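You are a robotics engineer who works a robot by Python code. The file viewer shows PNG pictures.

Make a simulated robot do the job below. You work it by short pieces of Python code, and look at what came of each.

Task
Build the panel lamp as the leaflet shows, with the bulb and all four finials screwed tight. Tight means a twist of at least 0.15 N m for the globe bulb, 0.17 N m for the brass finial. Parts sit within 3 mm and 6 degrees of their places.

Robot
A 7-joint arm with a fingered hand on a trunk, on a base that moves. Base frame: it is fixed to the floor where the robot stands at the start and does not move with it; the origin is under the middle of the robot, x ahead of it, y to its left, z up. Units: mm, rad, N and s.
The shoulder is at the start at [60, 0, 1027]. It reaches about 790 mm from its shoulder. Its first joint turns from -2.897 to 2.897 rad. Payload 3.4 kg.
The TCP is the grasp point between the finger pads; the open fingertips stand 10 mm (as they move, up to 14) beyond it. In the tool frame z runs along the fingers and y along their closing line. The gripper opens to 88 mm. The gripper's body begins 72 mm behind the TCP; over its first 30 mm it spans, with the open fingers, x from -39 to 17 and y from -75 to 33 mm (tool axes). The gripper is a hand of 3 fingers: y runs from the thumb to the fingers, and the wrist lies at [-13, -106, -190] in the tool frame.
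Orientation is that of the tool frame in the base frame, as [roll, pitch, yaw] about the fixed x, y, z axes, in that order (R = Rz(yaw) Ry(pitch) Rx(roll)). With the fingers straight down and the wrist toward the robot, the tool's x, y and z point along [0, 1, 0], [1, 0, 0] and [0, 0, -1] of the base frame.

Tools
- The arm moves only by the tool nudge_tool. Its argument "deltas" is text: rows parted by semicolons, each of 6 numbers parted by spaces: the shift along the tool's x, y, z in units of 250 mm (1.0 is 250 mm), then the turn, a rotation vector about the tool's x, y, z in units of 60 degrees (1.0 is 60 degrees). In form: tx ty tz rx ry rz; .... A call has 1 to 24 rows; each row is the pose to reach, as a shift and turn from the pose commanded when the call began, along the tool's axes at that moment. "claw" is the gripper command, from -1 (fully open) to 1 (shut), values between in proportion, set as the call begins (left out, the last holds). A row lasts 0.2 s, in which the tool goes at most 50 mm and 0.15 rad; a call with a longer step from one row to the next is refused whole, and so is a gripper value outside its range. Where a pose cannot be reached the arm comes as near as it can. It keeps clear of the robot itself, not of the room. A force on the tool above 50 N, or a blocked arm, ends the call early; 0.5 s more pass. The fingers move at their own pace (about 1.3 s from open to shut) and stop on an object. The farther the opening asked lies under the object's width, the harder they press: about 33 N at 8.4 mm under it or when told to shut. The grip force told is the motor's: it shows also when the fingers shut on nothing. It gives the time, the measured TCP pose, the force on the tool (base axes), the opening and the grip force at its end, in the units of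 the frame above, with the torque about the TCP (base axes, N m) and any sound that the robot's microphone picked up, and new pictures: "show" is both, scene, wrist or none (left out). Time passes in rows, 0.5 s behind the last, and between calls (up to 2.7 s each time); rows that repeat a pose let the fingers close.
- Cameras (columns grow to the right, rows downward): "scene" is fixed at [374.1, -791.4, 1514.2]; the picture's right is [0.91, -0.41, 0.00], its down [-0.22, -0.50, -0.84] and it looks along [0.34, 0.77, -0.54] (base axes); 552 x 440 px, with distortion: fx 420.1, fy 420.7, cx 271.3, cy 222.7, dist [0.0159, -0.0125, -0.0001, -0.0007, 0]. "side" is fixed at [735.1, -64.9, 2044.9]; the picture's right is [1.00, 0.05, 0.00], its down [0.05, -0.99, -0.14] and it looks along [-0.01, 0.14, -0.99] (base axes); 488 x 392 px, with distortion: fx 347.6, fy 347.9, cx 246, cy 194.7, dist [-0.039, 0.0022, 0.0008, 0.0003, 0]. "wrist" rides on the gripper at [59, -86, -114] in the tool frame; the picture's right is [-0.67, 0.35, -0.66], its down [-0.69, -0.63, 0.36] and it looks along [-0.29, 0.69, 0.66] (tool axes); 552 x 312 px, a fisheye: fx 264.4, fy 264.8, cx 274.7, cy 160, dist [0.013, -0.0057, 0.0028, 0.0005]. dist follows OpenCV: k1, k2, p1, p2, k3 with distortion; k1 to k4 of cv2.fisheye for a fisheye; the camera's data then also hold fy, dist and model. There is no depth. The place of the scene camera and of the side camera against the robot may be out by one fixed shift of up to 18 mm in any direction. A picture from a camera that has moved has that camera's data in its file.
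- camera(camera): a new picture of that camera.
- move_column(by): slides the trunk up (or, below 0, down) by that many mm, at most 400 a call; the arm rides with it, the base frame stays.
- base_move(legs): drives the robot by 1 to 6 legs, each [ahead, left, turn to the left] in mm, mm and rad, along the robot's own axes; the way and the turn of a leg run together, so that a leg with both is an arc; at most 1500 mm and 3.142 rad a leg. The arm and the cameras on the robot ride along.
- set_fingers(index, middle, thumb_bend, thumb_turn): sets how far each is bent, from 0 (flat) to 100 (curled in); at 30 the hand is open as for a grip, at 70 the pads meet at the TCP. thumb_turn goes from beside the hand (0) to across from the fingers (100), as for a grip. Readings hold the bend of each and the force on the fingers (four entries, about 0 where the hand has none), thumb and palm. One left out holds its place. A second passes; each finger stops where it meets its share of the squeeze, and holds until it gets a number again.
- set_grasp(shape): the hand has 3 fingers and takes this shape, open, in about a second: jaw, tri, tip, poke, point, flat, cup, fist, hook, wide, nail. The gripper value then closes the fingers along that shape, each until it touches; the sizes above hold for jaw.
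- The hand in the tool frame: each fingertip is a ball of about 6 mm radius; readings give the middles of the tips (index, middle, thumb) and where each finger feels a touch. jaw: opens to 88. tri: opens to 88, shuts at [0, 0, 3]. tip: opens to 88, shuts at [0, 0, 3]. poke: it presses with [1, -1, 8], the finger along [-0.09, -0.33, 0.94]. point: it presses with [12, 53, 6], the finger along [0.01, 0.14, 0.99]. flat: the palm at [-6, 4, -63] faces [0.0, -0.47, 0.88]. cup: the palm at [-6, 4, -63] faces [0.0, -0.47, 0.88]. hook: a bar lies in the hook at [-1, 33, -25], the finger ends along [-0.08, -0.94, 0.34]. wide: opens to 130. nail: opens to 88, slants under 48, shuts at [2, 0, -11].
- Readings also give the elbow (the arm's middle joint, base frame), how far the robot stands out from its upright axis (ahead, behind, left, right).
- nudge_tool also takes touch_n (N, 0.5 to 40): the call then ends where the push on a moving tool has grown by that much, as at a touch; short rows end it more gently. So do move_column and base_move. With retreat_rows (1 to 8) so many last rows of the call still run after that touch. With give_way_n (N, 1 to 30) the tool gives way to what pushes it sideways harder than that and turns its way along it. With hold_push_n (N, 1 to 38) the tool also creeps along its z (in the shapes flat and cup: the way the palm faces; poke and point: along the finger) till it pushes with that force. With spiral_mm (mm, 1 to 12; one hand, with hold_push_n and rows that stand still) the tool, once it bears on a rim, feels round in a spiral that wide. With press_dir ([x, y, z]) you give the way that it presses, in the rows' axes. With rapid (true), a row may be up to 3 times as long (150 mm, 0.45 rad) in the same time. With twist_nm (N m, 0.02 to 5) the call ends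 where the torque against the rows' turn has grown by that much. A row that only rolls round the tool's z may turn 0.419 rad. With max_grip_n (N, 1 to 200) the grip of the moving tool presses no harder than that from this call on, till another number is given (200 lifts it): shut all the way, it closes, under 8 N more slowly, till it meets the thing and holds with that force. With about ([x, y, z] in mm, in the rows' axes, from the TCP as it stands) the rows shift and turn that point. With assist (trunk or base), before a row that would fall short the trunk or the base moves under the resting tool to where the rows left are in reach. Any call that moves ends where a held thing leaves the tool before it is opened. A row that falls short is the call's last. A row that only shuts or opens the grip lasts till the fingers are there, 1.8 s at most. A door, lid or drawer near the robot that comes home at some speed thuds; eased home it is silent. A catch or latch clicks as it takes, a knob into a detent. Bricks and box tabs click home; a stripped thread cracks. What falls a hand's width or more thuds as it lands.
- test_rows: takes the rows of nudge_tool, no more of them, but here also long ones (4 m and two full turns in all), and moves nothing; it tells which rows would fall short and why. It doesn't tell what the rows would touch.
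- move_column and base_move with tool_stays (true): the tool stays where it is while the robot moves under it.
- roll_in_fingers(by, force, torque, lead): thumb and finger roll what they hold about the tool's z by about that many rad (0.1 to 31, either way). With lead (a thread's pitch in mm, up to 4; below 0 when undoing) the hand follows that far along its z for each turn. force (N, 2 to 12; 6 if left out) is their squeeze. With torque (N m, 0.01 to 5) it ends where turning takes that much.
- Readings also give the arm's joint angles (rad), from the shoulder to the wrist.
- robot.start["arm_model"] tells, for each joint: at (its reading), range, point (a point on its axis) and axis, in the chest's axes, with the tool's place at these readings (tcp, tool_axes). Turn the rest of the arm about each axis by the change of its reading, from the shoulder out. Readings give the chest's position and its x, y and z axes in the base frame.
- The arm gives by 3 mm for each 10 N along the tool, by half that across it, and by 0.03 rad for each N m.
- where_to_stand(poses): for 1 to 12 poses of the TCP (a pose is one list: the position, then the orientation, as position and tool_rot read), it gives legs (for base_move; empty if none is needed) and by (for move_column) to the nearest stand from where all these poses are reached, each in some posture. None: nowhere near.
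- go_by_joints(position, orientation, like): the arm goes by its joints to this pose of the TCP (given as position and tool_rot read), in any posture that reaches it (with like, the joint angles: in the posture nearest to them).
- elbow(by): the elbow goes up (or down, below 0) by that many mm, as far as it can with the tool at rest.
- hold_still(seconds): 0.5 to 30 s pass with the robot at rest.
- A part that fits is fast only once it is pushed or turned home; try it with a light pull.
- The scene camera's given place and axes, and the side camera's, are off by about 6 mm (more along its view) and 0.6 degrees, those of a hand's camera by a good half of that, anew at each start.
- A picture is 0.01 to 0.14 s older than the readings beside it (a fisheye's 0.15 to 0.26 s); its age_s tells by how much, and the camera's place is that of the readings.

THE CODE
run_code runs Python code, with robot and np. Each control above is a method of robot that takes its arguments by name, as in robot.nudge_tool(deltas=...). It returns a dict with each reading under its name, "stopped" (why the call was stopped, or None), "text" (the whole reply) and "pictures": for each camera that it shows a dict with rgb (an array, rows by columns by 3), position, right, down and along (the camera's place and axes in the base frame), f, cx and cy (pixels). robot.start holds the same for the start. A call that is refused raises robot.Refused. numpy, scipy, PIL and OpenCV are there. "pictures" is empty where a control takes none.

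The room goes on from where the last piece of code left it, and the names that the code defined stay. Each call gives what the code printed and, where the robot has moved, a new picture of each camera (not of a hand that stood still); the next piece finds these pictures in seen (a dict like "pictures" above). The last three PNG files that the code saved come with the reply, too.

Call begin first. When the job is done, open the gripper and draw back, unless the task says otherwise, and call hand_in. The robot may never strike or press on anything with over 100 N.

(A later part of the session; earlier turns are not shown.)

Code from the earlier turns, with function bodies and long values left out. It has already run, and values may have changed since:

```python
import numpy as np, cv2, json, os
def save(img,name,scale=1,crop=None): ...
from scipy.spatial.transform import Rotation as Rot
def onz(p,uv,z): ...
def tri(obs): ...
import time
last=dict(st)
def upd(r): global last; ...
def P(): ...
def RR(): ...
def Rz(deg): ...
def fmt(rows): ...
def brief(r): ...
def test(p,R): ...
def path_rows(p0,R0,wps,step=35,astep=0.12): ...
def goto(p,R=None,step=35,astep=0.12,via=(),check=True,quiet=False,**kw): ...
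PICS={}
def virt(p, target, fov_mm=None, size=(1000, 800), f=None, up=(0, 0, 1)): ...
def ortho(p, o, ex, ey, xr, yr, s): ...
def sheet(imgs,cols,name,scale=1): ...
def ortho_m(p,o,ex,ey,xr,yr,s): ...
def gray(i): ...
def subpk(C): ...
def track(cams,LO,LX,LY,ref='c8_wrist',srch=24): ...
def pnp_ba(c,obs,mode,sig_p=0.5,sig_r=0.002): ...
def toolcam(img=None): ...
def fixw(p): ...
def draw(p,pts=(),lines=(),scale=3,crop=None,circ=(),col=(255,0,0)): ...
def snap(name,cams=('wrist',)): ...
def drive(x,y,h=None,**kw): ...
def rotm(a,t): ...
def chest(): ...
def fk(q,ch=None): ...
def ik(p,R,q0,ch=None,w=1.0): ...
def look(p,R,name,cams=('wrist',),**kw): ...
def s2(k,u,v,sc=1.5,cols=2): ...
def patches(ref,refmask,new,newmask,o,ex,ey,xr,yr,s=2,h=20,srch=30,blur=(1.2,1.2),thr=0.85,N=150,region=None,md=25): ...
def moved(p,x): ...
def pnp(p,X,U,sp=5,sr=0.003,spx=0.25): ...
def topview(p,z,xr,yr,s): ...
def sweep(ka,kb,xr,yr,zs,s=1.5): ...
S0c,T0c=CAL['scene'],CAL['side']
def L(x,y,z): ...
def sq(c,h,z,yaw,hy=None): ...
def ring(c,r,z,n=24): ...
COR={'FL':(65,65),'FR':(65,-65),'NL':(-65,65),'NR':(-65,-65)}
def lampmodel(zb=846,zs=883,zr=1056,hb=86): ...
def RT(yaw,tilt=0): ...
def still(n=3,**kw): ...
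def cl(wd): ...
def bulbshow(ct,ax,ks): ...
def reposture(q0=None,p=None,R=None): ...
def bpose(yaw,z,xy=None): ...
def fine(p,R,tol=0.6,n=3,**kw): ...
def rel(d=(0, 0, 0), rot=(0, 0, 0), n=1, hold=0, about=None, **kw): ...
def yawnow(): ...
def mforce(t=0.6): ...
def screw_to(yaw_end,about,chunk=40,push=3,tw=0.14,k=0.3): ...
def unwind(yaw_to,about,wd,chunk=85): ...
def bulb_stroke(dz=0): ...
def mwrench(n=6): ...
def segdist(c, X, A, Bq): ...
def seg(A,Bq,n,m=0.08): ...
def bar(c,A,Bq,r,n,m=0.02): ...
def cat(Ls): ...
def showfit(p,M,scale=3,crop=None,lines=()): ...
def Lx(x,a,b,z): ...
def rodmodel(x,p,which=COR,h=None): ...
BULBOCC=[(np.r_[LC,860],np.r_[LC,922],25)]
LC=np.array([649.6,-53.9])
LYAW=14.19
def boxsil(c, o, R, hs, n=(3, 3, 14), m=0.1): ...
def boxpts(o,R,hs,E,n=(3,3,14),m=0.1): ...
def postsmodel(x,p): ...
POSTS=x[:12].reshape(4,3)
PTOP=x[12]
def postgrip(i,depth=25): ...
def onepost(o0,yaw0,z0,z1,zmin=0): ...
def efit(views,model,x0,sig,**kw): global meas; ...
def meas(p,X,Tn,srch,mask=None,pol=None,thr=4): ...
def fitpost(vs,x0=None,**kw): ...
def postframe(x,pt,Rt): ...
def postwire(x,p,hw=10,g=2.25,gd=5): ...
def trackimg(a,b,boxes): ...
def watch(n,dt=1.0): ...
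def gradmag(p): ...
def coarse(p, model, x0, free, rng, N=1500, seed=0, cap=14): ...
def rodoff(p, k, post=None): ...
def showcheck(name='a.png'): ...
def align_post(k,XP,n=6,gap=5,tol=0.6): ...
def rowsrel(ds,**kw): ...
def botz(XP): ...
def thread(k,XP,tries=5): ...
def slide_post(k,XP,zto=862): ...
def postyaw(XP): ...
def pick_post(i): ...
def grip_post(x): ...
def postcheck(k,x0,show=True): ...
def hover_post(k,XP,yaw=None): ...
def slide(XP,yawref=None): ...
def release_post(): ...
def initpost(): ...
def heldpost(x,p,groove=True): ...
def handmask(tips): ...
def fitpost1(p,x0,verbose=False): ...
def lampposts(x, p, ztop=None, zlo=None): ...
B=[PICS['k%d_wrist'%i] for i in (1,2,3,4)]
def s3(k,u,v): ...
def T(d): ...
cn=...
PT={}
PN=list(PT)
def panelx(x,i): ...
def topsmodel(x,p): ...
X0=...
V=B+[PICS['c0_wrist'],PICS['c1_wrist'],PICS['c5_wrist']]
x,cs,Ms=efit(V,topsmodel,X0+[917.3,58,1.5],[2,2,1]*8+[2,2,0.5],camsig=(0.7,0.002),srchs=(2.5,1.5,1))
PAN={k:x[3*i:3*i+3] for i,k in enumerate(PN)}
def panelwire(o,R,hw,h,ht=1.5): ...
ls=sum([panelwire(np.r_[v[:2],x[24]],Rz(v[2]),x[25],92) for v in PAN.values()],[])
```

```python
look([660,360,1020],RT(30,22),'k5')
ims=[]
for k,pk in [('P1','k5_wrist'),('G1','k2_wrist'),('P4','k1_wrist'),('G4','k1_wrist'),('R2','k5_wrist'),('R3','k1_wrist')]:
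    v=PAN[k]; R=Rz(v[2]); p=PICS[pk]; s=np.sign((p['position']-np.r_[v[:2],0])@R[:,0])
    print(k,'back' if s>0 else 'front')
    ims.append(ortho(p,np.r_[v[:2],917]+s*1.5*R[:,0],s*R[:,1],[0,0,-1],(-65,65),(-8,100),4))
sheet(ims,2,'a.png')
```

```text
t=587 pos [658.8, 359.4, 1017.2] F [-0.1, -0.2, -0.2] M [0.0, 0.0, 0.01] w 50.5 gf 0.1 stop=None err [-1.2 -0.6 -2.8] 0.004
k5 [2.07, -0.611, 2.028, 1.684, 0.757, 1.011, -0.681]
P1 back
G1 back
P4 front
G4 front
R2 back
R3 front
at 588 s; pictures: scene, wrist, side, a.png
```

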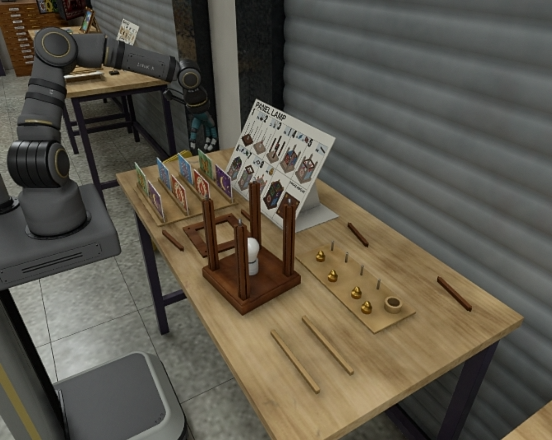

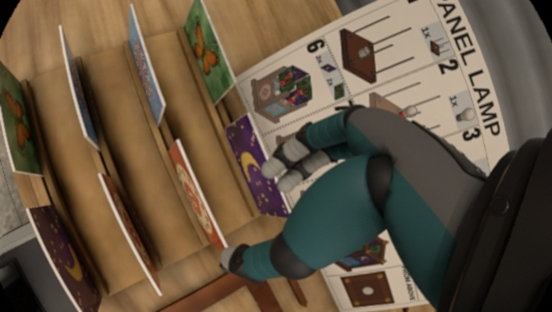

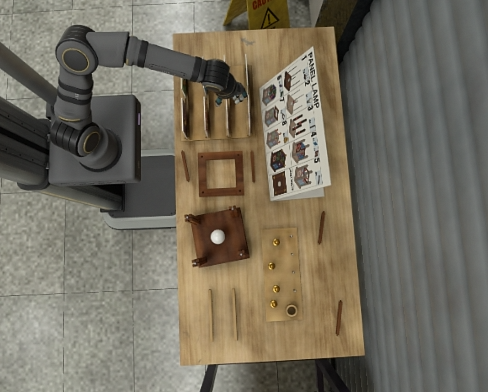

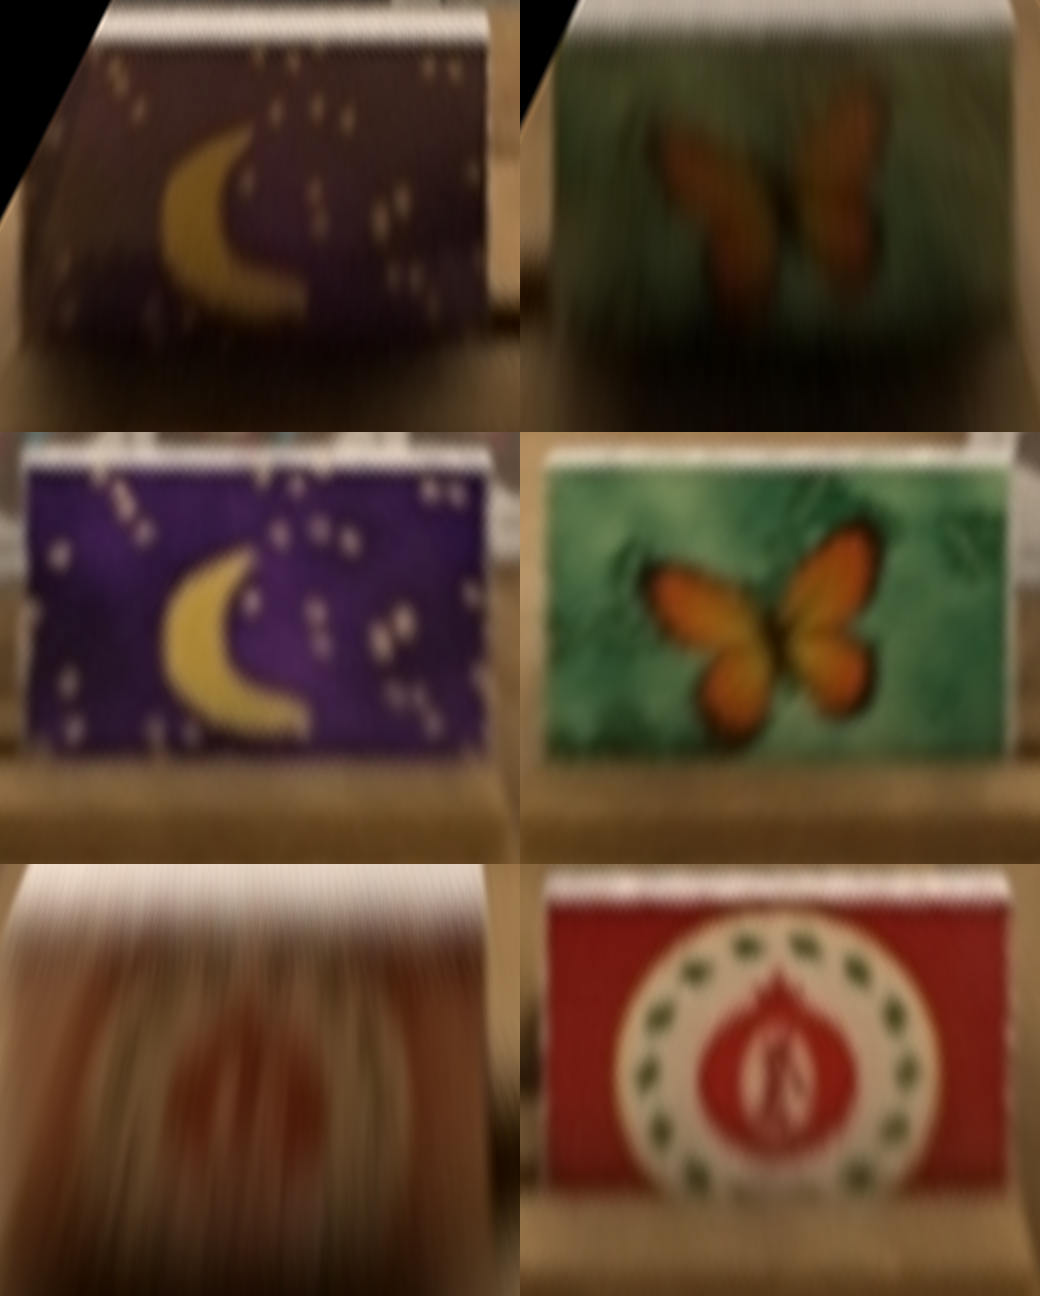

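```python
goto([650,360,1060],RT(6))
reposture(np.array([-0.3,0.1,0,2.0,0,0.7,0.2]))
PZT=917.0
def panelgrip(k,dx=0,depth=13):
    v=PAN[k]; R=RT(v[2]); return np.r_[v[:2],PZT-depth]-R@[dx-1,0,0],R
pg,Rg=panelgrip('R3',8)
goto(pg+[0,0,50],Rg,claw=cl(30))
goto(pg,Rg,step=10,touch_n=3)
upd(robot.hold_still(seconds=0.5)); w=snap('q0')
v=PAN['R3']; save(draw(w,lines=panelwire(np.r_[v[:2],PZT],Rz(v[2]),58,92),scale=4,crop=(110,90,400,312)),'a.png')
```

```text
t=589 pos [650.9, 359.7, 1059.5] F [-0.2, -0.4, -0.1] M [0.0, -0.02, 0.0] w 50.5 gf 0.1 stop=None err [ 0.9 -0.3 -0.5] 0.008
q [-0.32  0.01 -0.    2.05 -0.41  0.49  0.62] e 0.01 path min [ 639.66  359.51 1059.5 ] max [ 651.82  367.29 1132.8 ]
t=592 pos [651.3, 359.3, 1059.4] F [0.0, 0.0, -0.2] M [0.0, 0.0, 0.0] w 50.5 gf 0.1 stop=None [0.044, 0.017, 0.365, 2.049, -0.419, 0.499, 0.625]
t=593 pos [652.5, 358.9, 951.5] F [-1.4, -0.5, 1.0] M [0.0, -0.03, -0.03] w 28.0 gf 0.1 stop=None err [-0.6  1.5 -2.5] 0.003
t=596 pos [653.3, 356.0, 906.3] F [0.4, 0.3, 0.2] M [0.02, 0.02, 0.01] w 28.1 gf 0.1 stop=None err [ 0.2 -1.4  2.3] 0.004
at 596 s; pictures: scene, wrist, side, a.png
```

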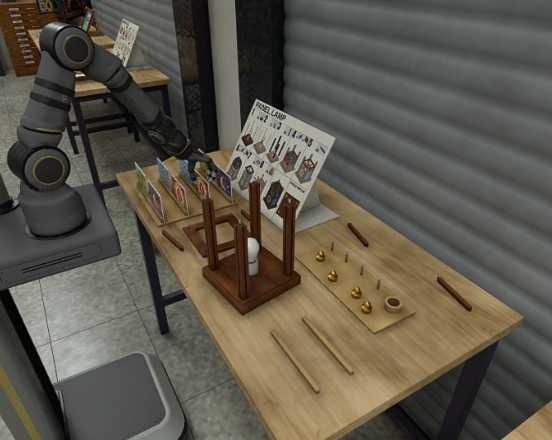

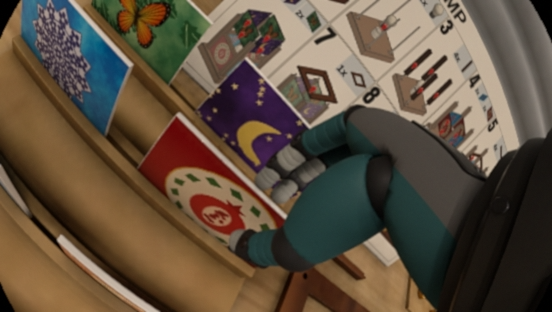

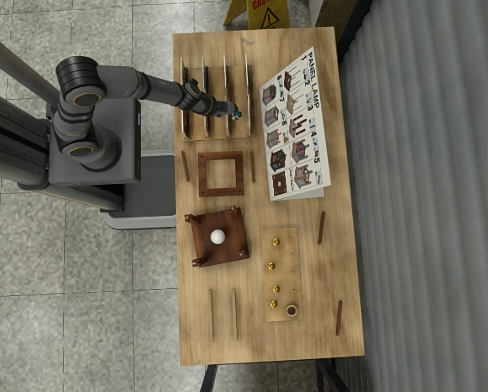

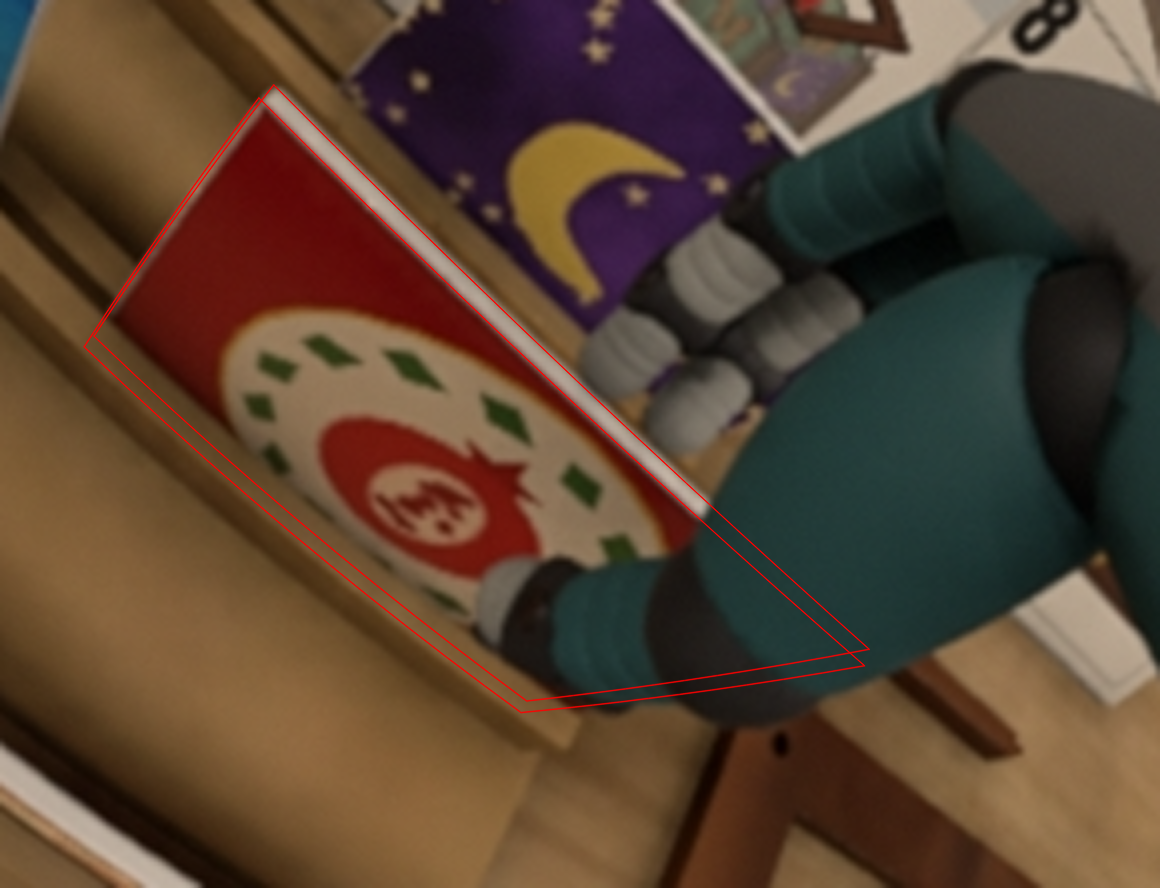

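```python
rel([0,0,-2])
still(3,claw=cl(12),max_grip_n=14)
r=still(8,claw=1); print(brief(r),r['mean force'],r['finger forces'],r['fingertips'],r.get('touch'),r['bend'])
rel([0,0,5],n=2,hold=2); print(last['finger forces'],last['fingertips'])
w=snap('q1'); save(draw(w,lines=panelwire(np.r_[v[:2],PZT+5],Rz(v[2]),58,92),scale=4,crop=(110,90,400,312)),'a.png')
```

```text
t=597 pos [654.1, 357.6, 905.0] F [-0.4, -0.5, -0.3] M [-0.04, -0.05, 0.0] w 28.1 gf 0.0 stop=None  
t=600 pos [653.9, 357.1, 905.2] F [0.5, -0.2, -0.7] M [-0.01, -0.04, -0.03] w 0.0 gf 13.8 stop=None [0.16, 0.3, 0.01] [8.2, 5.0, 0.0, 0.0, 13.0, 0.1] [[6.3, 3.5, 2.8], [-8.9, 5.0, 3.7], [0.1, -6.4, 2.7]] [[6.9, 0.7, 3.2], [-9.3, 1.7, 3.0], [0.5, -2.3, 1.5]] [70.0, 70.0, 70.0, 100.0]
t=601 pos [653.4, 358.1, 909.5] F [0.3, 0.0, -0.1] M [-0.02, 0.02, -0.02] w 0.0 gf 14.0 stop=None [0.23, 0.13, -0.47] 
[8.3, 4.9, 0.1, 0.1, 13.0, 0.0] [[6.3, 3.5, 2.8], [-8.9, 5.0, 3.7], [0.1, -6.4, 2.7]]
at 601 s; pictures: scene, wrist, side, a.png
```

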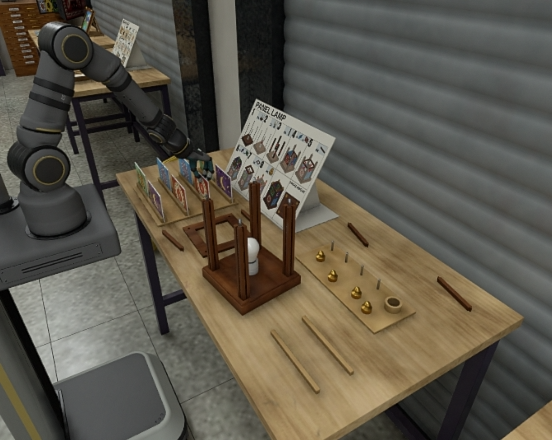

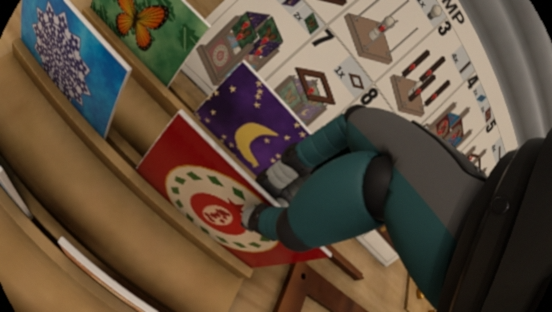

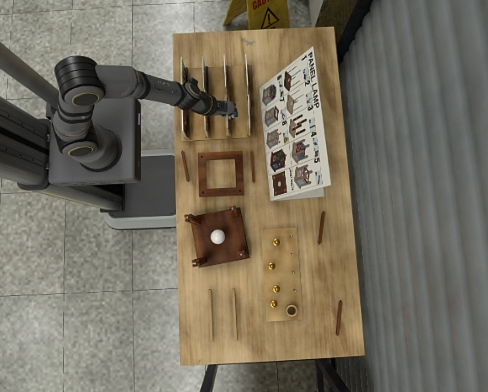

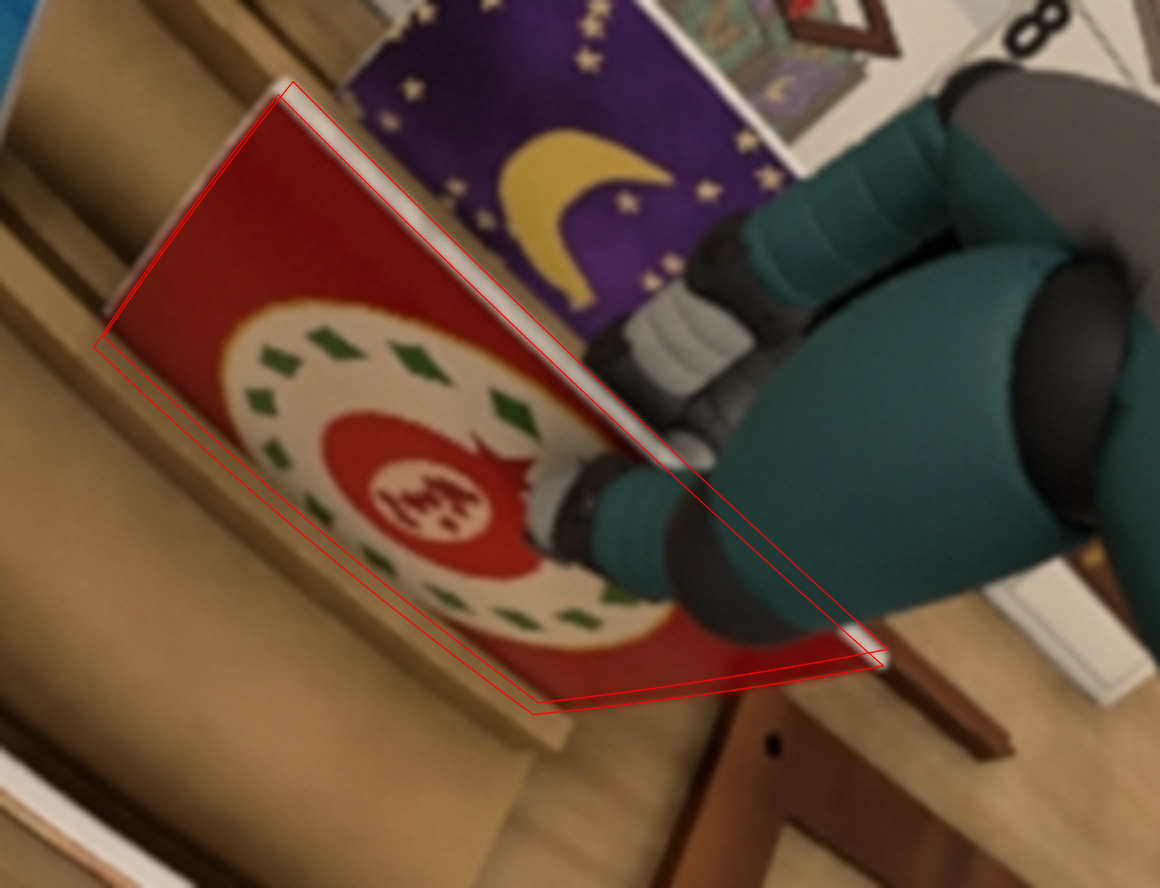

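```python
rel([0,0,30],n=6)
goto([650,330,1050],Rg,step=20)
goto([640,190,1080],RT(LYAW),step=25)
upd(robot.hold_still(seconds=0.5)); o=snap('q2',('wrist','scene'))
PW,PH,PTH=58.3,90.,1.5
def panelframe(x,pt,Rt):
    # x: bottom middle in the tool (3), turn in degrees (3); panel axes: x along, y across, z down
    return pt+Rt@np.array(x[:3],float),Rt@Rot.from_rotvec(np.radians(np.array(x[3:6],float))).as_matrix()
def heldpanel(x,p):
    o,R=panelframe(x,p['tcp'],p['R']); hw,h,ht=(x[6:9] if len(x)>6 else (PW,PH,PTH)); f=lambda *a:o+R@np.array(a,float)
    cl_=p['R'].T@(p['position']-p['tcp']); s=np.sign(cl_[1])
    Ls=[seg(f(-hw,s*ht,0),f(hw,s*ht,0),30,0.02),seg(f(-hw,s*ht,-h),f(hw,s*ht,-h),24,0.02),seg(f(-hw,-s*ht,-h),f(hw,-s*ht,-h),24,0.02)]
    for e in(-1,1): Ls.append(seg(f(e*hw,s*ht,-h),f(e*hw,s*ht,0),18,0.05))
    return cat(Ls)
def pwire(x,p):
    o,R=panelframe(x,p['tcp'],p['R']); hw,h,ht=(x[6:9] if len(x)>6 else (PW,PH,PTH))
    return [[o+R@[a*hw,s*ht,b] for a,b in[(-1,0),(1,0),(1,-h),(-1,-h),(-1,0)]] for s in(-1,1)]
w=o['wrist']; x=np.array([7,-0.5,78,0,0,0.])
for i in range(2): x=coarse(w,heldpanel,x,range(6),(2,5,3,3,2,3),N=4000)
x,cs,Ms=efit([w],heldpanel,np.r_[x,PW,PH,PTH],[3,3,3,3,3,3,0.01,3,0.5],srchs=(2.5,1.5,1))
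save(showfit(w,Ms[0],5,(110,90,360,300),lines=pwire(x,w)),'a.png')
p=o['scene']; save(draw(virt(p,P()-[0,0,30],170,(800,800)),lines=pwire(x,p),scale=1),'b.png')
```

```text
t=603 pos [652.8, 358.0, 939.9] F [0.0, 0.6, 0.3] M [-0.01, -0.01, 0.02] w 0.0 gf 14.0 stop=None  
t=605 pos [649.2, 327.5, 1049.5] F [0.2, 0.2, -1.1] M [-0.01, 0.02, -0.01] w 0.0 gf 14.3 stop=None err [-0.8 -2.5 -0.5] 0.002
t=606 pos [641.1, 188.7, 1079.8] F [0.2, -0.6, -0.2] M [-0.01, 0.0, -0.05] w 0.0 gf 14.0 stop=None err [ 1.1 -1.3 -0.2] 0.007
fit [ 6.55 -6.42 77.55  5.2  -0.61  1.8  58.3  90.43  1.67] +- [0.11 0.21 0.58 0.48 0.15 0.15 0.01 0.97 0.07] n 72 med 0.10 px
at 607 s; pictures: scene, wrist, side, a.png, b.png
```

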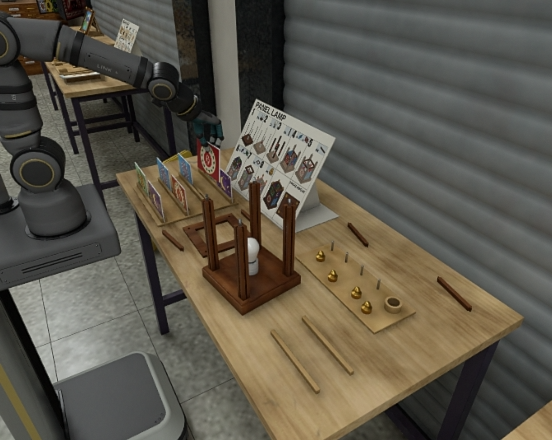

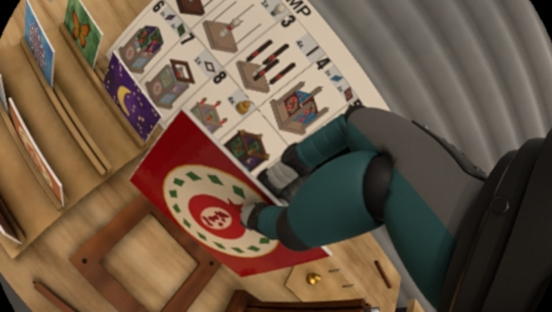

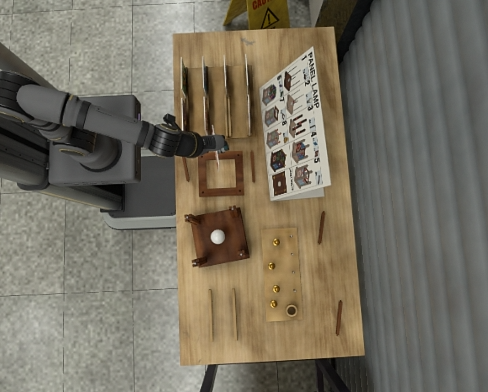

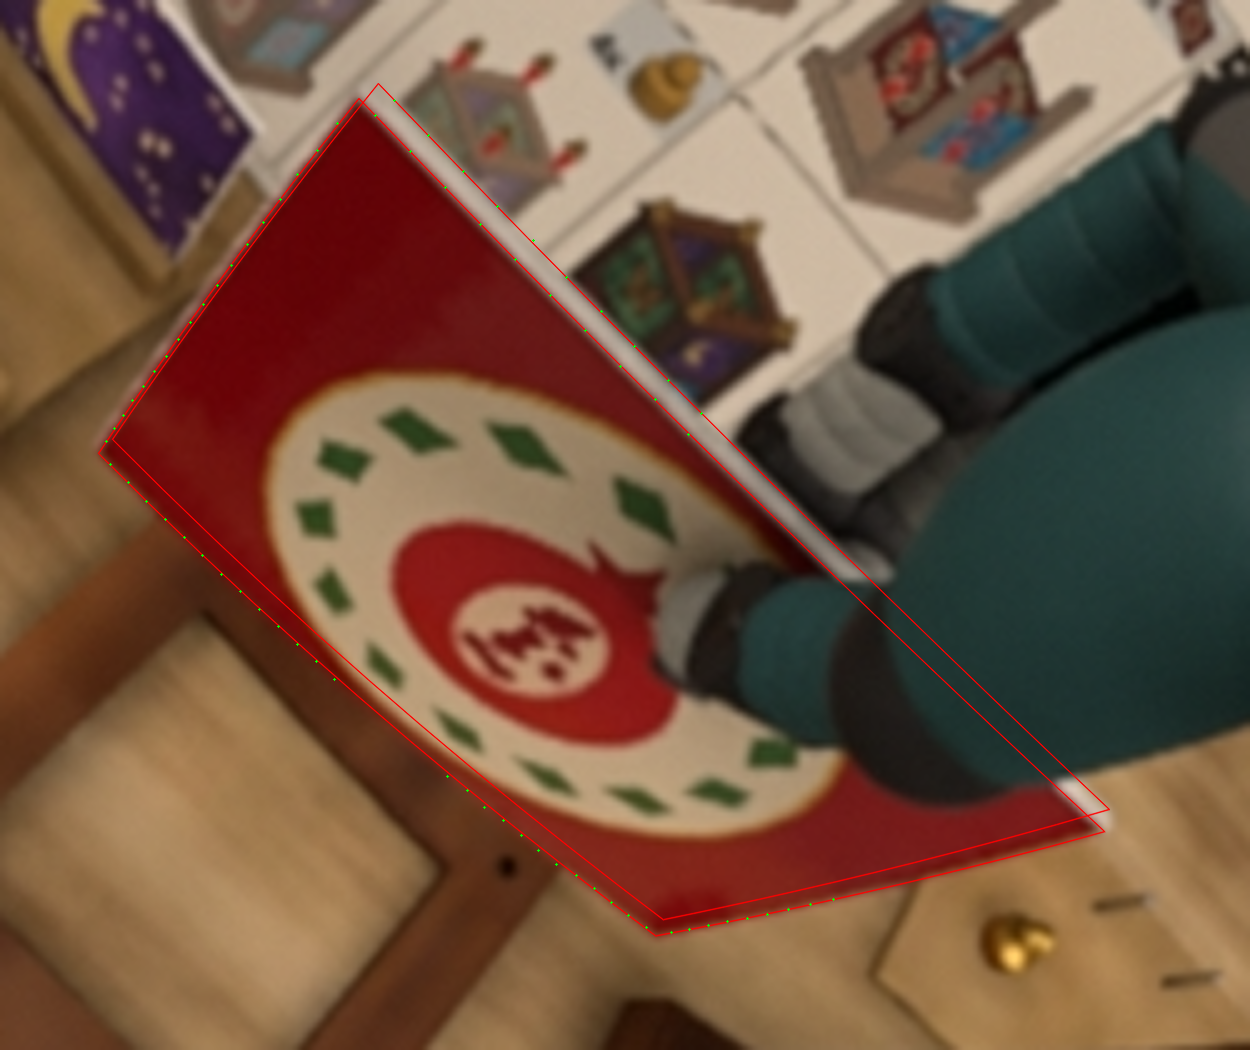

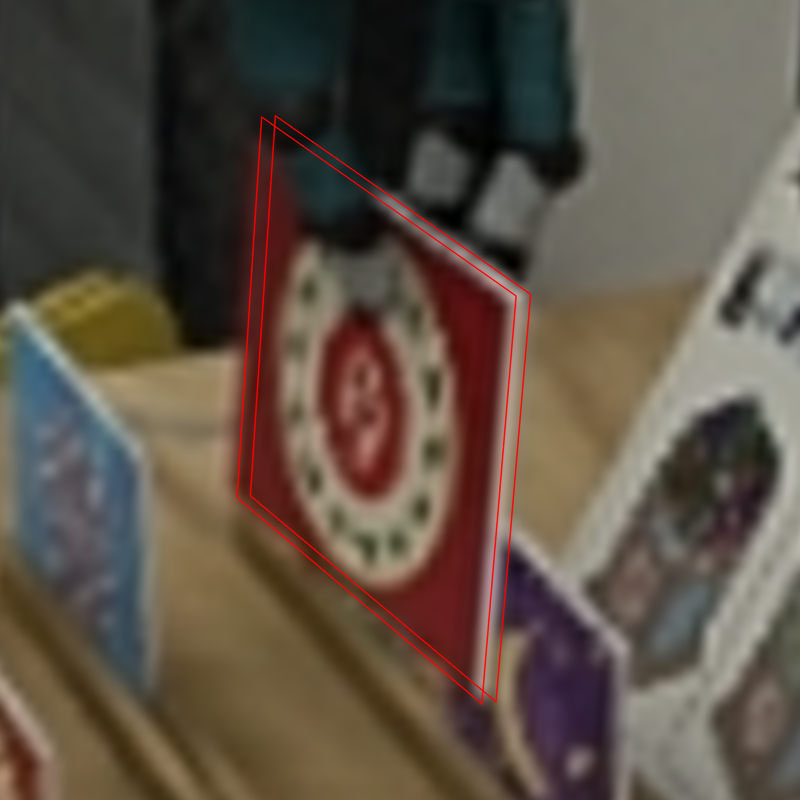

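```python
PW,PH,PTH=57.8,89.8,1.6
def fitpanel(w,x0,rng=(1,2,1,1.5,1,1),verbose=False):
    x=coarse(w,heldpanel,x0,range(6),rng,N=1000)
    x,cs,Ms=efit([w],heldpanel,x,[3,3,3,3,3,3],srchs=(1.5,1),verbose=verbose); return x,Ms[0]
XQ=x[:6].copy()
for i in range(10):
    w=snap('q3'); XQ,M=fitpanel(w,XQ); print(XQ,last['finger forces'],last['clock'])
    upd(robot.hold_still(seconds=1.2))
w=PICS['bulb1_wrist']; c_=np.r_[POSTS[3,:2],PTOP]; R=Rz(5.9)
img=ortho(w,c_,-R[:,1],-R[:,0],(-15,15),(-15,15),30)
for i in range(0,31,5): cv2.line(img,(i*30,0),(i*30,899),(0,255,0),1); cv2.line(img,(0,i*30),(899,i*30),(0,255,0),1)
save(np.clip(img*1.8,0,255).astype(np.uint8),'a.png')
```

```text
[ 6.95 -7.09 76.01  5.16 -0.62  1.81] [8.6, 4.6, 0.0, 0.0, 13.1, 0.0] 606.8
[ 5.65 -6.89 76.02  4.77 -1.49  2.1 ] [7.9, 4.8, 0.0, 0.1, 12.8, 0.0] 608.0
[ 5.65 -6.89 76.06  4.8  -1.5   2.11] [8.0, 4.8, 0.0, 0.0, 12.7, 0.0] 609.2
[ 5.66 -6.89 76.06  4.79 -1.49  2.11] [8.1, 4.9, 0.0, 0.1, 12.7, 0.1] 610.4
[ 5.65 -6.89 76.06  4.8  -1.49  2.12] [8.1, 4.7, 0.0, 0.0, 12.7, 0.0] 611.6
[ 5.65 -6.88 76.09  4.8  -1.5   2.12] [7.9, 4.7, 0.0, 0.0, 12.7, 0.0] 612.8
[ 5.65 -6.89 76.03  4.78 -1.49  2.11] [8.0, 4.8, 0.0, 0.0, 12.6, 0.0] 614.0
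[ 5.65 -6.9  76.05  4.79 -1.49  2.11] [8.0, 4.8, 0.0, 0.0, 12.7, 0.0] 615.2
[ 5.65 -6.9  76.03  4.79 -1.49  2.09] [8.4, 4.4, 0.1, 0.0, 12.9, 0.1] 616.4
[ 5.64 -6.97 76.14  4.85 -1.34  1.63] [8.4, 4.5, 0.0, 0.1, 12.9, 0.1] 617.6
at 619 s; pictures: scene, wrist, side, a.png
```

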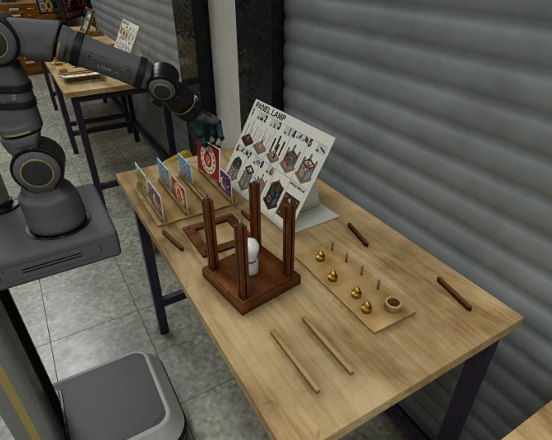

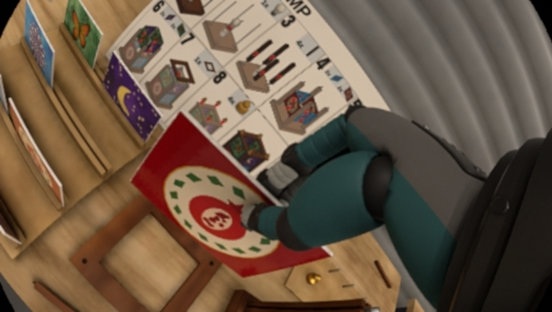

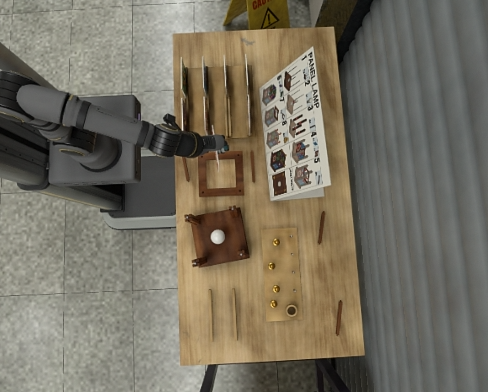

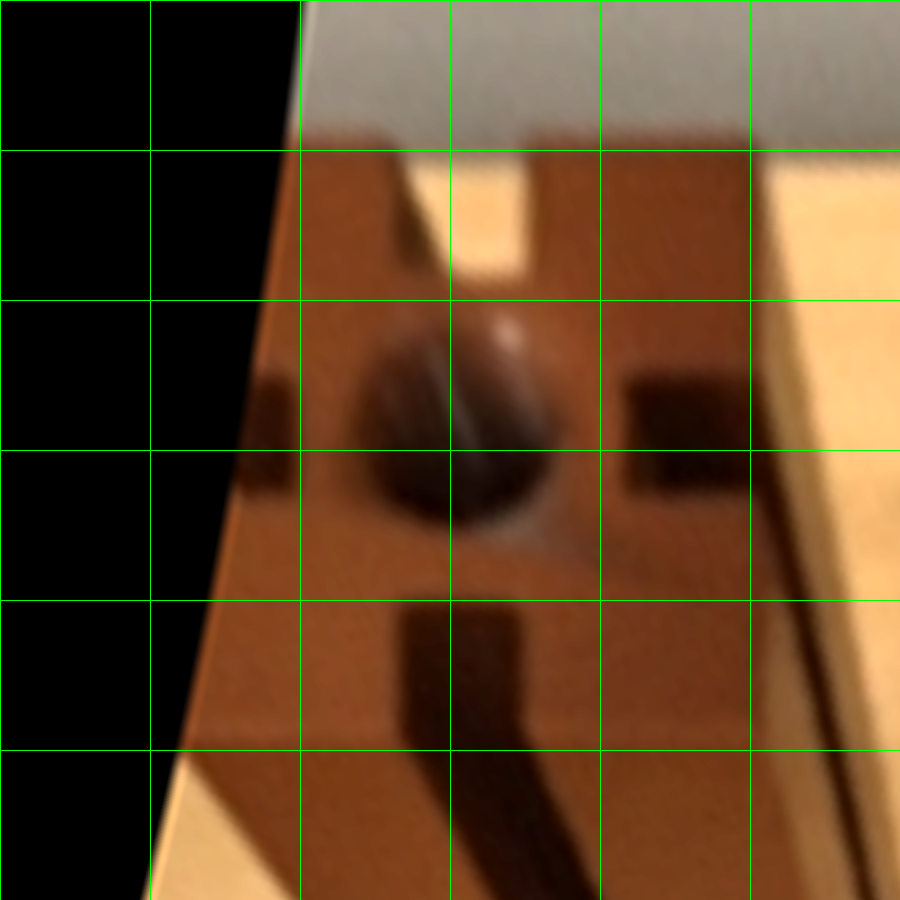

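```python
ZPT=1043.0
def quadhide(c,X,o,R,lo,hi):
    # sight lines that pass a box (lo,hi in the frame o,R)
    a=R.T@(c-o); b=(X-o)@R; d=b-a; d=np.where(np.abs(d)<1e-9,1e-9,d)
    t1=(np.array(lo)-a)/d; t2=(np.array(hi)-a)/d
    tn=np.minimum(t1,t2).max(1); tf=np.maximum(t1,t2).min(1)
    return (tn<tf)&(tn<1)&(tf>0)
POFF={k:np.zeros(3) for k in COR}
BOXES=[]
def postedges(c,o0,R0,o,R,zt,wrist=True,zlo=930):
    cl_=R0.T@(c-o0); E=boxsil(c,o0+[0,0,945],R0,[10,10,100]); hw=9.8; Ls=[]; f=lambda v:o+R@np.array(v,float)
    for ax,a_,b_,sa,sb in E:
        if ax==2: Ls.append(seg(f([sa*hw,sb*hw,zlo]),f([sa*hw,sb*hw,zt-2]),16,0))
    for a in(0,1):
        for s in(-1,1):
            v=np.zeros(3); v[a]=s*(10 if s*cl_[a]>10 else hw); e=np.zeros(3); e[1-a]=1
            for sg in(-1,1): Ls.append(seg(f(v+e*sg*3.5+[0,0,zt]),f(v+e*sg*8.8+[0,0,zt]),4 if wrist else 1,0))
            if s*cl_[a]>25 and wrist:
                for g in(-2.1,2.1): Ls.append(seg(f(v+e*g+[0,0,zlo+30]),f(v+e*g+[0,0,zt-2]),10,0))
    if wrist:
        Ls.append(bar(c,f([0,0,zt+5]),f([0,0,zt+13]),2.8,3))
    return cat(Ls)
def lampfit(w,hide=(),x0=None,verbose=False,keys=None,sp=0.4):
    keys=list(COR) if keys is None else keys; c=w['position']; sel={}
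    def m(x,p):
        Ls=[]
        for i,k in enumerate(keys):
            a,b=COR[k]; d=x[4+3*i:7+3*i]+POFF[k]
            X,Tn=postedges(c,L(a,b,0),Rz(LYAW),Lx(x,a+d[0],b+d[1],0),Rz(x[2]+d[2]),x[3],p['model']=='fisheye')
            if k not in sel:
                ok=np.ones(len(X),bool)
                for o,R,lo,hi in list(hide)+BOXES: ok&=~quadhide(c,X,o,R,lo,hi)
                for k2 in COR:
                    if k2!=k: ok&=~quadhide(c,X,L(*COR[k2],0),Rz(LYAW),[-12,-12,850],[12,12,1046])
                    d_=segdist(c,X,L(*COR[k2],1046),L(*COR[k2],1060)); ok&=(d_>4.2)|(X[:,2]>1046)
                ok&=segdist(c,X,*BULBOCC[0][:2])>25; sel[k]=ok
            Ls.append((X[sel[k]],Tn[sel[k]]))
        return cat(Ls)
    x=np.r_[LC,LYAW,ZPT,np.zeros(3*len(keys))] if x0 is None else x0
    x=coarse(w,m,x,(0,1,2),(2.5,2.5,0.8),N=500)
    x,cs,Ms=efit([w],m,x,[2,2,1,0.7]+[sp,sp,1.2]*len(keys),srchs=(1.5,1),verbose=verbose)
    C={k:Lx(x,*(np.array(COR[k])+x[4+3*i:6+3*i]+POFF[k][:2]),x[3]) for i,k in enumerate(keys)}
    return x,C,Ms[0]
SIDES={'F':('FL','FR',0),'N':('NL','NR',0),'Lt':('FL','NL',-90),'Rt':('NR','FR',90)}
def sidepose(side,XQ,z):
    a,b,dy=SIDES[side]; mid=(L(*COR[a],z)+L(*COR[b],z))/2
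    Rt=RT(LYAW+dy)@Rot.from_rotvec(np.radians(XQ[3:6])).as_matrix().T
    return mid-Rt@XQ[:3],Rt
def panelcheck(side,XQ,name='pc',fit=None,dims=None):
    w=snap(name); XQ,M1=(fit or fitpanel)(w,XQ); o,R=panelframe(XQ,w['tcp'],w['R']); hw,h,ht=dims or (PW,PH,PTH)
    x,C,M2=lampfit(w,[(o,R,[-hw-2,-ht-2,-h-2],[hw+2,ht+2,1.5])])
    a,b,dy=SIDES[side]; ex=(C[a]-C[b]); ex/=np.linalg.norm(ex); Rs=np.c_[ex,np.cross([0,0,-1],ex),[0,0,-1]]
    mid=(C[a]+C[b])/2; e=Rs.T@(mid-o); rv=Rot.from_matrix(Rs@R.T).as_rotvec()
    print('held',XQ,'| need along,across,down',e,'turn',np.degrees(Rs.T@rv),'| lamp',x[:4],'n',M2[2].sum())
    panelcheck.im=(w,[np.r_[M1[0],M2[0]],None,np.r_[M1[2],M2[2]]],XQ,C,x)
    return XQ,e,Rs,np.degrees(rv)
def showpanel(name='a.png',crop=(60,90,340,312),lines=False):
    w,M,XQ,C,x=panelcheck.im; save(showfit(w,M,5,crop,lines=[sq(c,10,c[2],x[2]) for c in C.values()] if lines else ()),name)
p,R=sidepose('F',XQ,1085)
goto(P()+[0,0,85],RR(),step=25); goto(p,R,step=25)
goto(*sidepose('F',XQ,1064),step=10,touch_n=2); upd(robot.hold_still(seconds=0.5))
t0=time.time(); XQ,e,Rs,rv=panelcheck('F',XQ); print(time.time()-t0); showpanel()
```

```text
t=620 pos [641.1, 189.9, 1165.4] F [0.5, 0.2, -0.8] M [0.03, 0.0, 0.01] w 0.0 gf 14.1 stop=None err [-0.1  1.   0.7] 0.002
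t=623 pos [716.6, -44.4, 1160.1] F [0.5, 0.8, -0.4] M [0.0, -0.01, -0.01] w 0.0 gf 14.0 stop=None err [ 1.5  0.5 -1.2] 0.005
t=624 pos [714.1, -44.3, 1140.3] F [-0.1, 0.6, 0.1] M [0.0, 0.0, -0.02] w 0.0 gf 13.8 stop=None err [-1.   0.6 -0. ] 0.007
held [ 4.7  -7.31 76.13  5.14 -2.3   1.86] | need along,across,down [-0.97  1.49 20.98] turn [-0.59  1.15  0.33] | lamp [ 649.6   -54.93   13.67 1043.02] n 170
2.2009575366973877
at 625 s; pictures: scene, wrist, side, a.png
```

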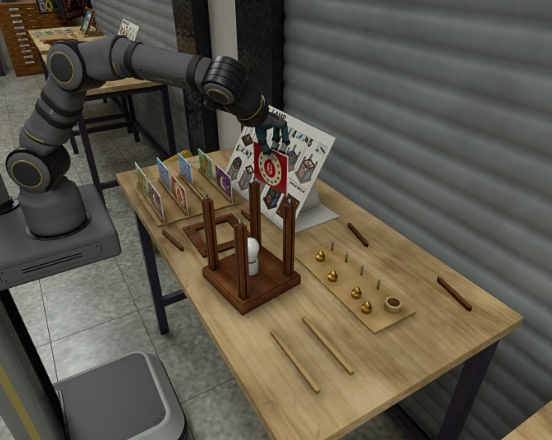

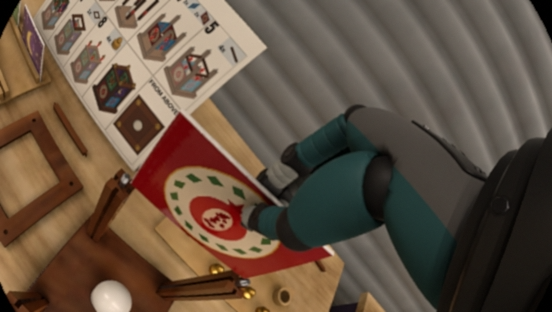

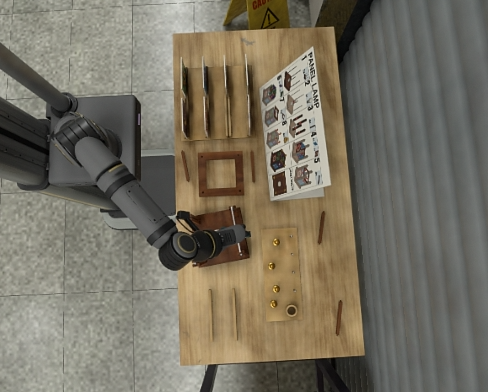

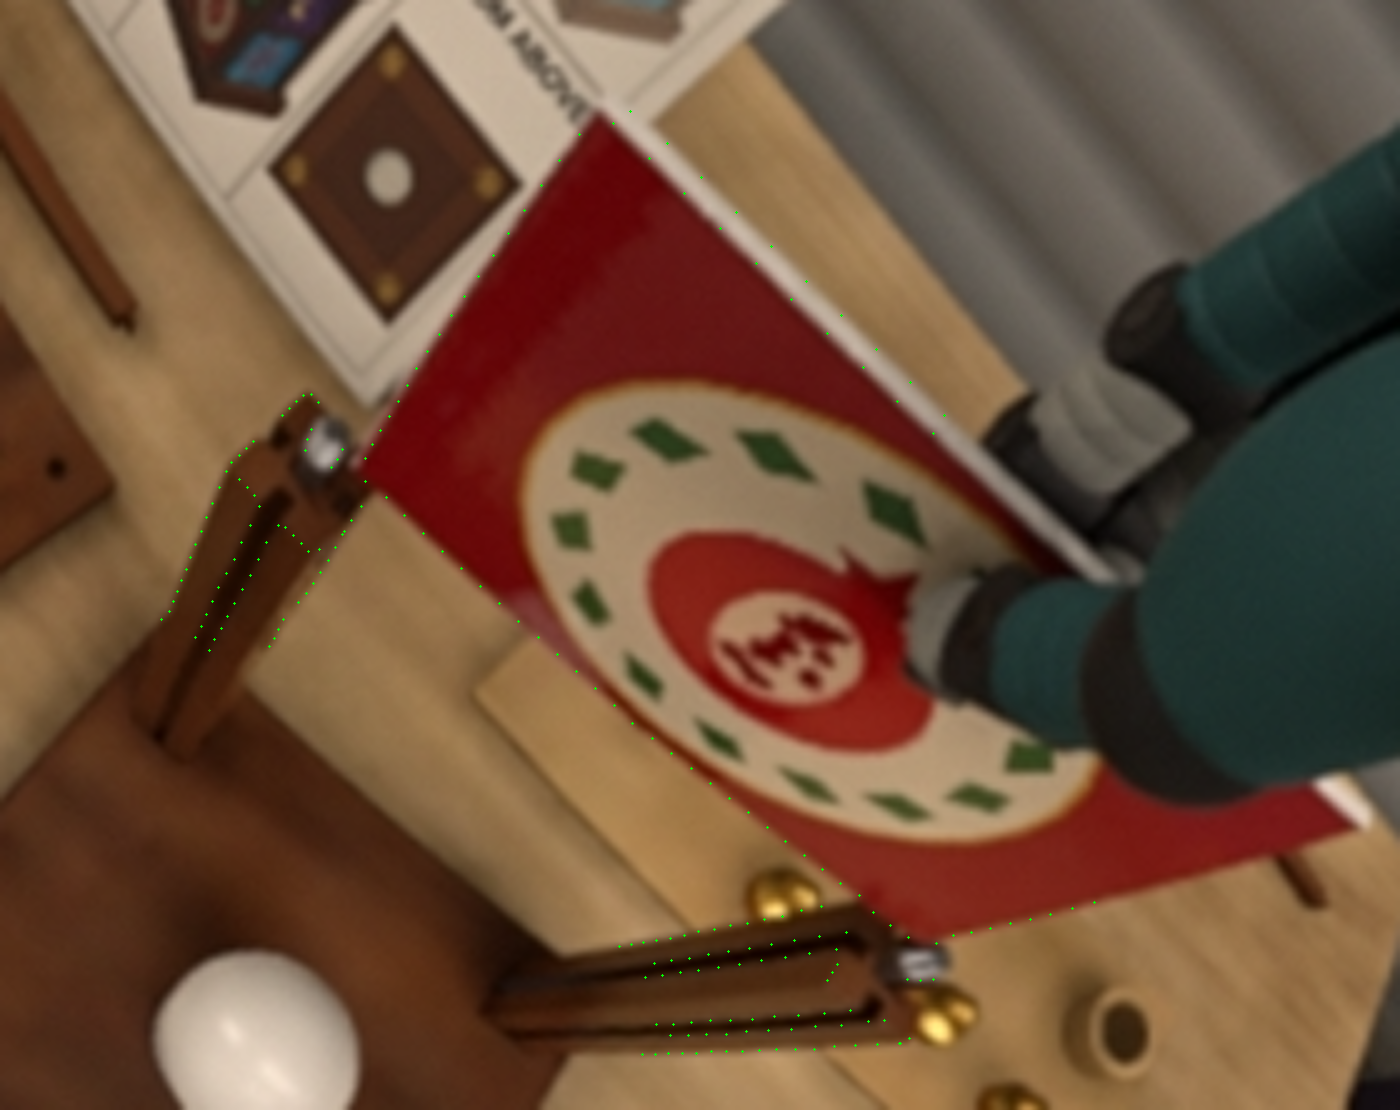

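```python
def panelcheck(side,XQ,name='pc',fit=None,dims=None):
    w=snap(name); XQ,M1=(fit or fitpanel)(w,XQ); o,R=panelframe(XQ,w['tcp'],w['R']); hw,h,ht=dims or (PW,PH,PTH)
    a,b,dy=SIDES[side]
    x,C,M2=lampfit(w,[(o,R,[-hw-2,-ht-2,-h-2],[hw+2,ht+2,1.5])],keys=[a,b])
    ex=(C[a]-C[b]); span=np.linalg.norm(ex); ex/=span; Rs=np.c_[ex,np.cross([0,0,-1],ex),[0,0,-1]]
    mid=(C[a]+C[b])/2; e=Rs.T@(mid-o); rv=Rot.from_matrix(Rs@R.T).as_rotvec()
    print('held',XQ,'| need along,across,down',e,'turn',np.degrees(Rs.T@rv),'| lamp',x[:4],'span %.1f'%span,'n',M2[2].sum())
    panelcheck.im=(w,[np.r_[M1[0],M2[0]],None,np.r_[M1[2],M2[2]]],XQ,C,x)
    return XQ,e,Rs,np.degrees(rv)
def align_panel(side,XQ,gap=3,n=7,bias=0,**kw):
    for i in range(n):
        XQ,e,Rs,rv=panelcheck(side,XQ,**kw); e=e+[0,bias,0]; rl=Rs.T@rv
        if np.abs(e[:2]).max()>6 or np.abs(rl).max()>8: print('odd fit'); return False,XQ,e
        if abs(e[0])<0.7 and abs(e[1])+abs(rl[2])*1.0<0.5 and abs(rl[1])<0.6 and abs(rl[0])<1.0 and abs(e[2]-gap)<2: return True,XQ,e
        d=e.copy(); d[2]=e[2]-gap if abs(e[2]-gap)>1.2 else 0
        if abs(rl[0])<0.5: rl[0]=0
        if abs(rl[1])<0.3: rl[1]=0
        if d[2]>6 and (abs(e[0])>2.5 or abs(rl[1])>2): d[2]=0
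        rel(Rs@d,rot=Rs@rl,n=2 if d[2]<6 else 4,hold=1,about=XQ[:3],**({'touch_n':2} if d[2]>3 else {}))
    return False,XQ,e
ok,XQ,e=align_panel('F',XQ); showpanel()
if ok:
    z0=P()[2]; r=rel([0,0,-e[2]-10],n=6,touch_n=1.5); print('sunk',z0-P()[2]-e[2])
    XQ,e,Rs,rv=panelcheck('F',XQ); showpanel('b.png')
```

```text
held [ 4.7  -7.31 76.11  5.13 -2.31  1.86] | need along,across,down [-0.92  1.47 21.03] turn [-0.57  1.16  0.36] | lamp [ 649.34  -54.05   13.66 1042.99] span 131.2 n 152
t=626 pos [714.0, -46.5, 1123.6] F [0.1, -0.1, -0.5] M [0.02, -0.02, -0.04] w 0.0 gf 13.9 stop=None  
held [ 4.61 -7.34 76.11  5.13 -2.39  1.97] | need along,across,down [ 0.42 -0.88  3.82] turn [ 0.23  0.28 -0.27] | lamp [ 648.15  -55.23   13.83 1043.08] span 130.8 n 157
t=627 pos [714.7, -45.2, 1121.8] F [-0.9, 0.0, -1.0] M [0.04, 0.0, 0.01] w 0.0 gf 14.5 stop=None  
held [ 4.53 -7.32 76.24  5.2  -2.48  2.05] | need along,across,down [-0.24  0.36  3.01] turn [ 0.13  0.5  -0.33] | lamp [ 649.49  -53.45   13.74 1042.94] span 131.5 n 147
t=628 pos [716.3, -47.1, 1123.4] F [0.3, 0.1, -0.5] M [0.0, 0.02, 0.01] w 0.0 gf 14.1 stop=None  
held [ 4.44 -7.38 76.01  5.14 -2.54  2.02] | need along,across,down [1.07 0.61 3.69] turn [ 0.1  -0.07  0.31] | lamp [ 650.44  -54.18   13.52 1043.43] span 131.9 n 163
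t=628 pos [716.2, -45.8, 1122.2] F [0.0, -0.5, 0.0] M [-0.01, 0.02, 0.02] w 0.0 gf 14.1 stop=None  
held [ 4.64 -7.38 76.03  5.11 -2.33  1.95] | need along,across,down [-0.11  0.05  3.18] turn [ 0.06 -0.35  0.12] | lamp [ 650.    -53.76   13.88 1042.76] span 131.3 n 160
t=630 pos [715.3, -46.3, 1110.3] F [0.9, 0.4, -0.4] M [-0.01, 0.03, 0.03] w 0.0 gf 14.1 stop=None  
sunk 8.72374251349288
held [ 4.51 -7.54 75.86  5.14 -2.4   2.01] | need along,across,down [-1.08 -0.03 -9.42] turn [ 0.01 -0.23 -0.03] | lamp [ 650.35  -55.8    13.97 1043.2 ] span 131.8 n 153
at 630 s; pictures: scene, wrist, side, a.png, b.png
```

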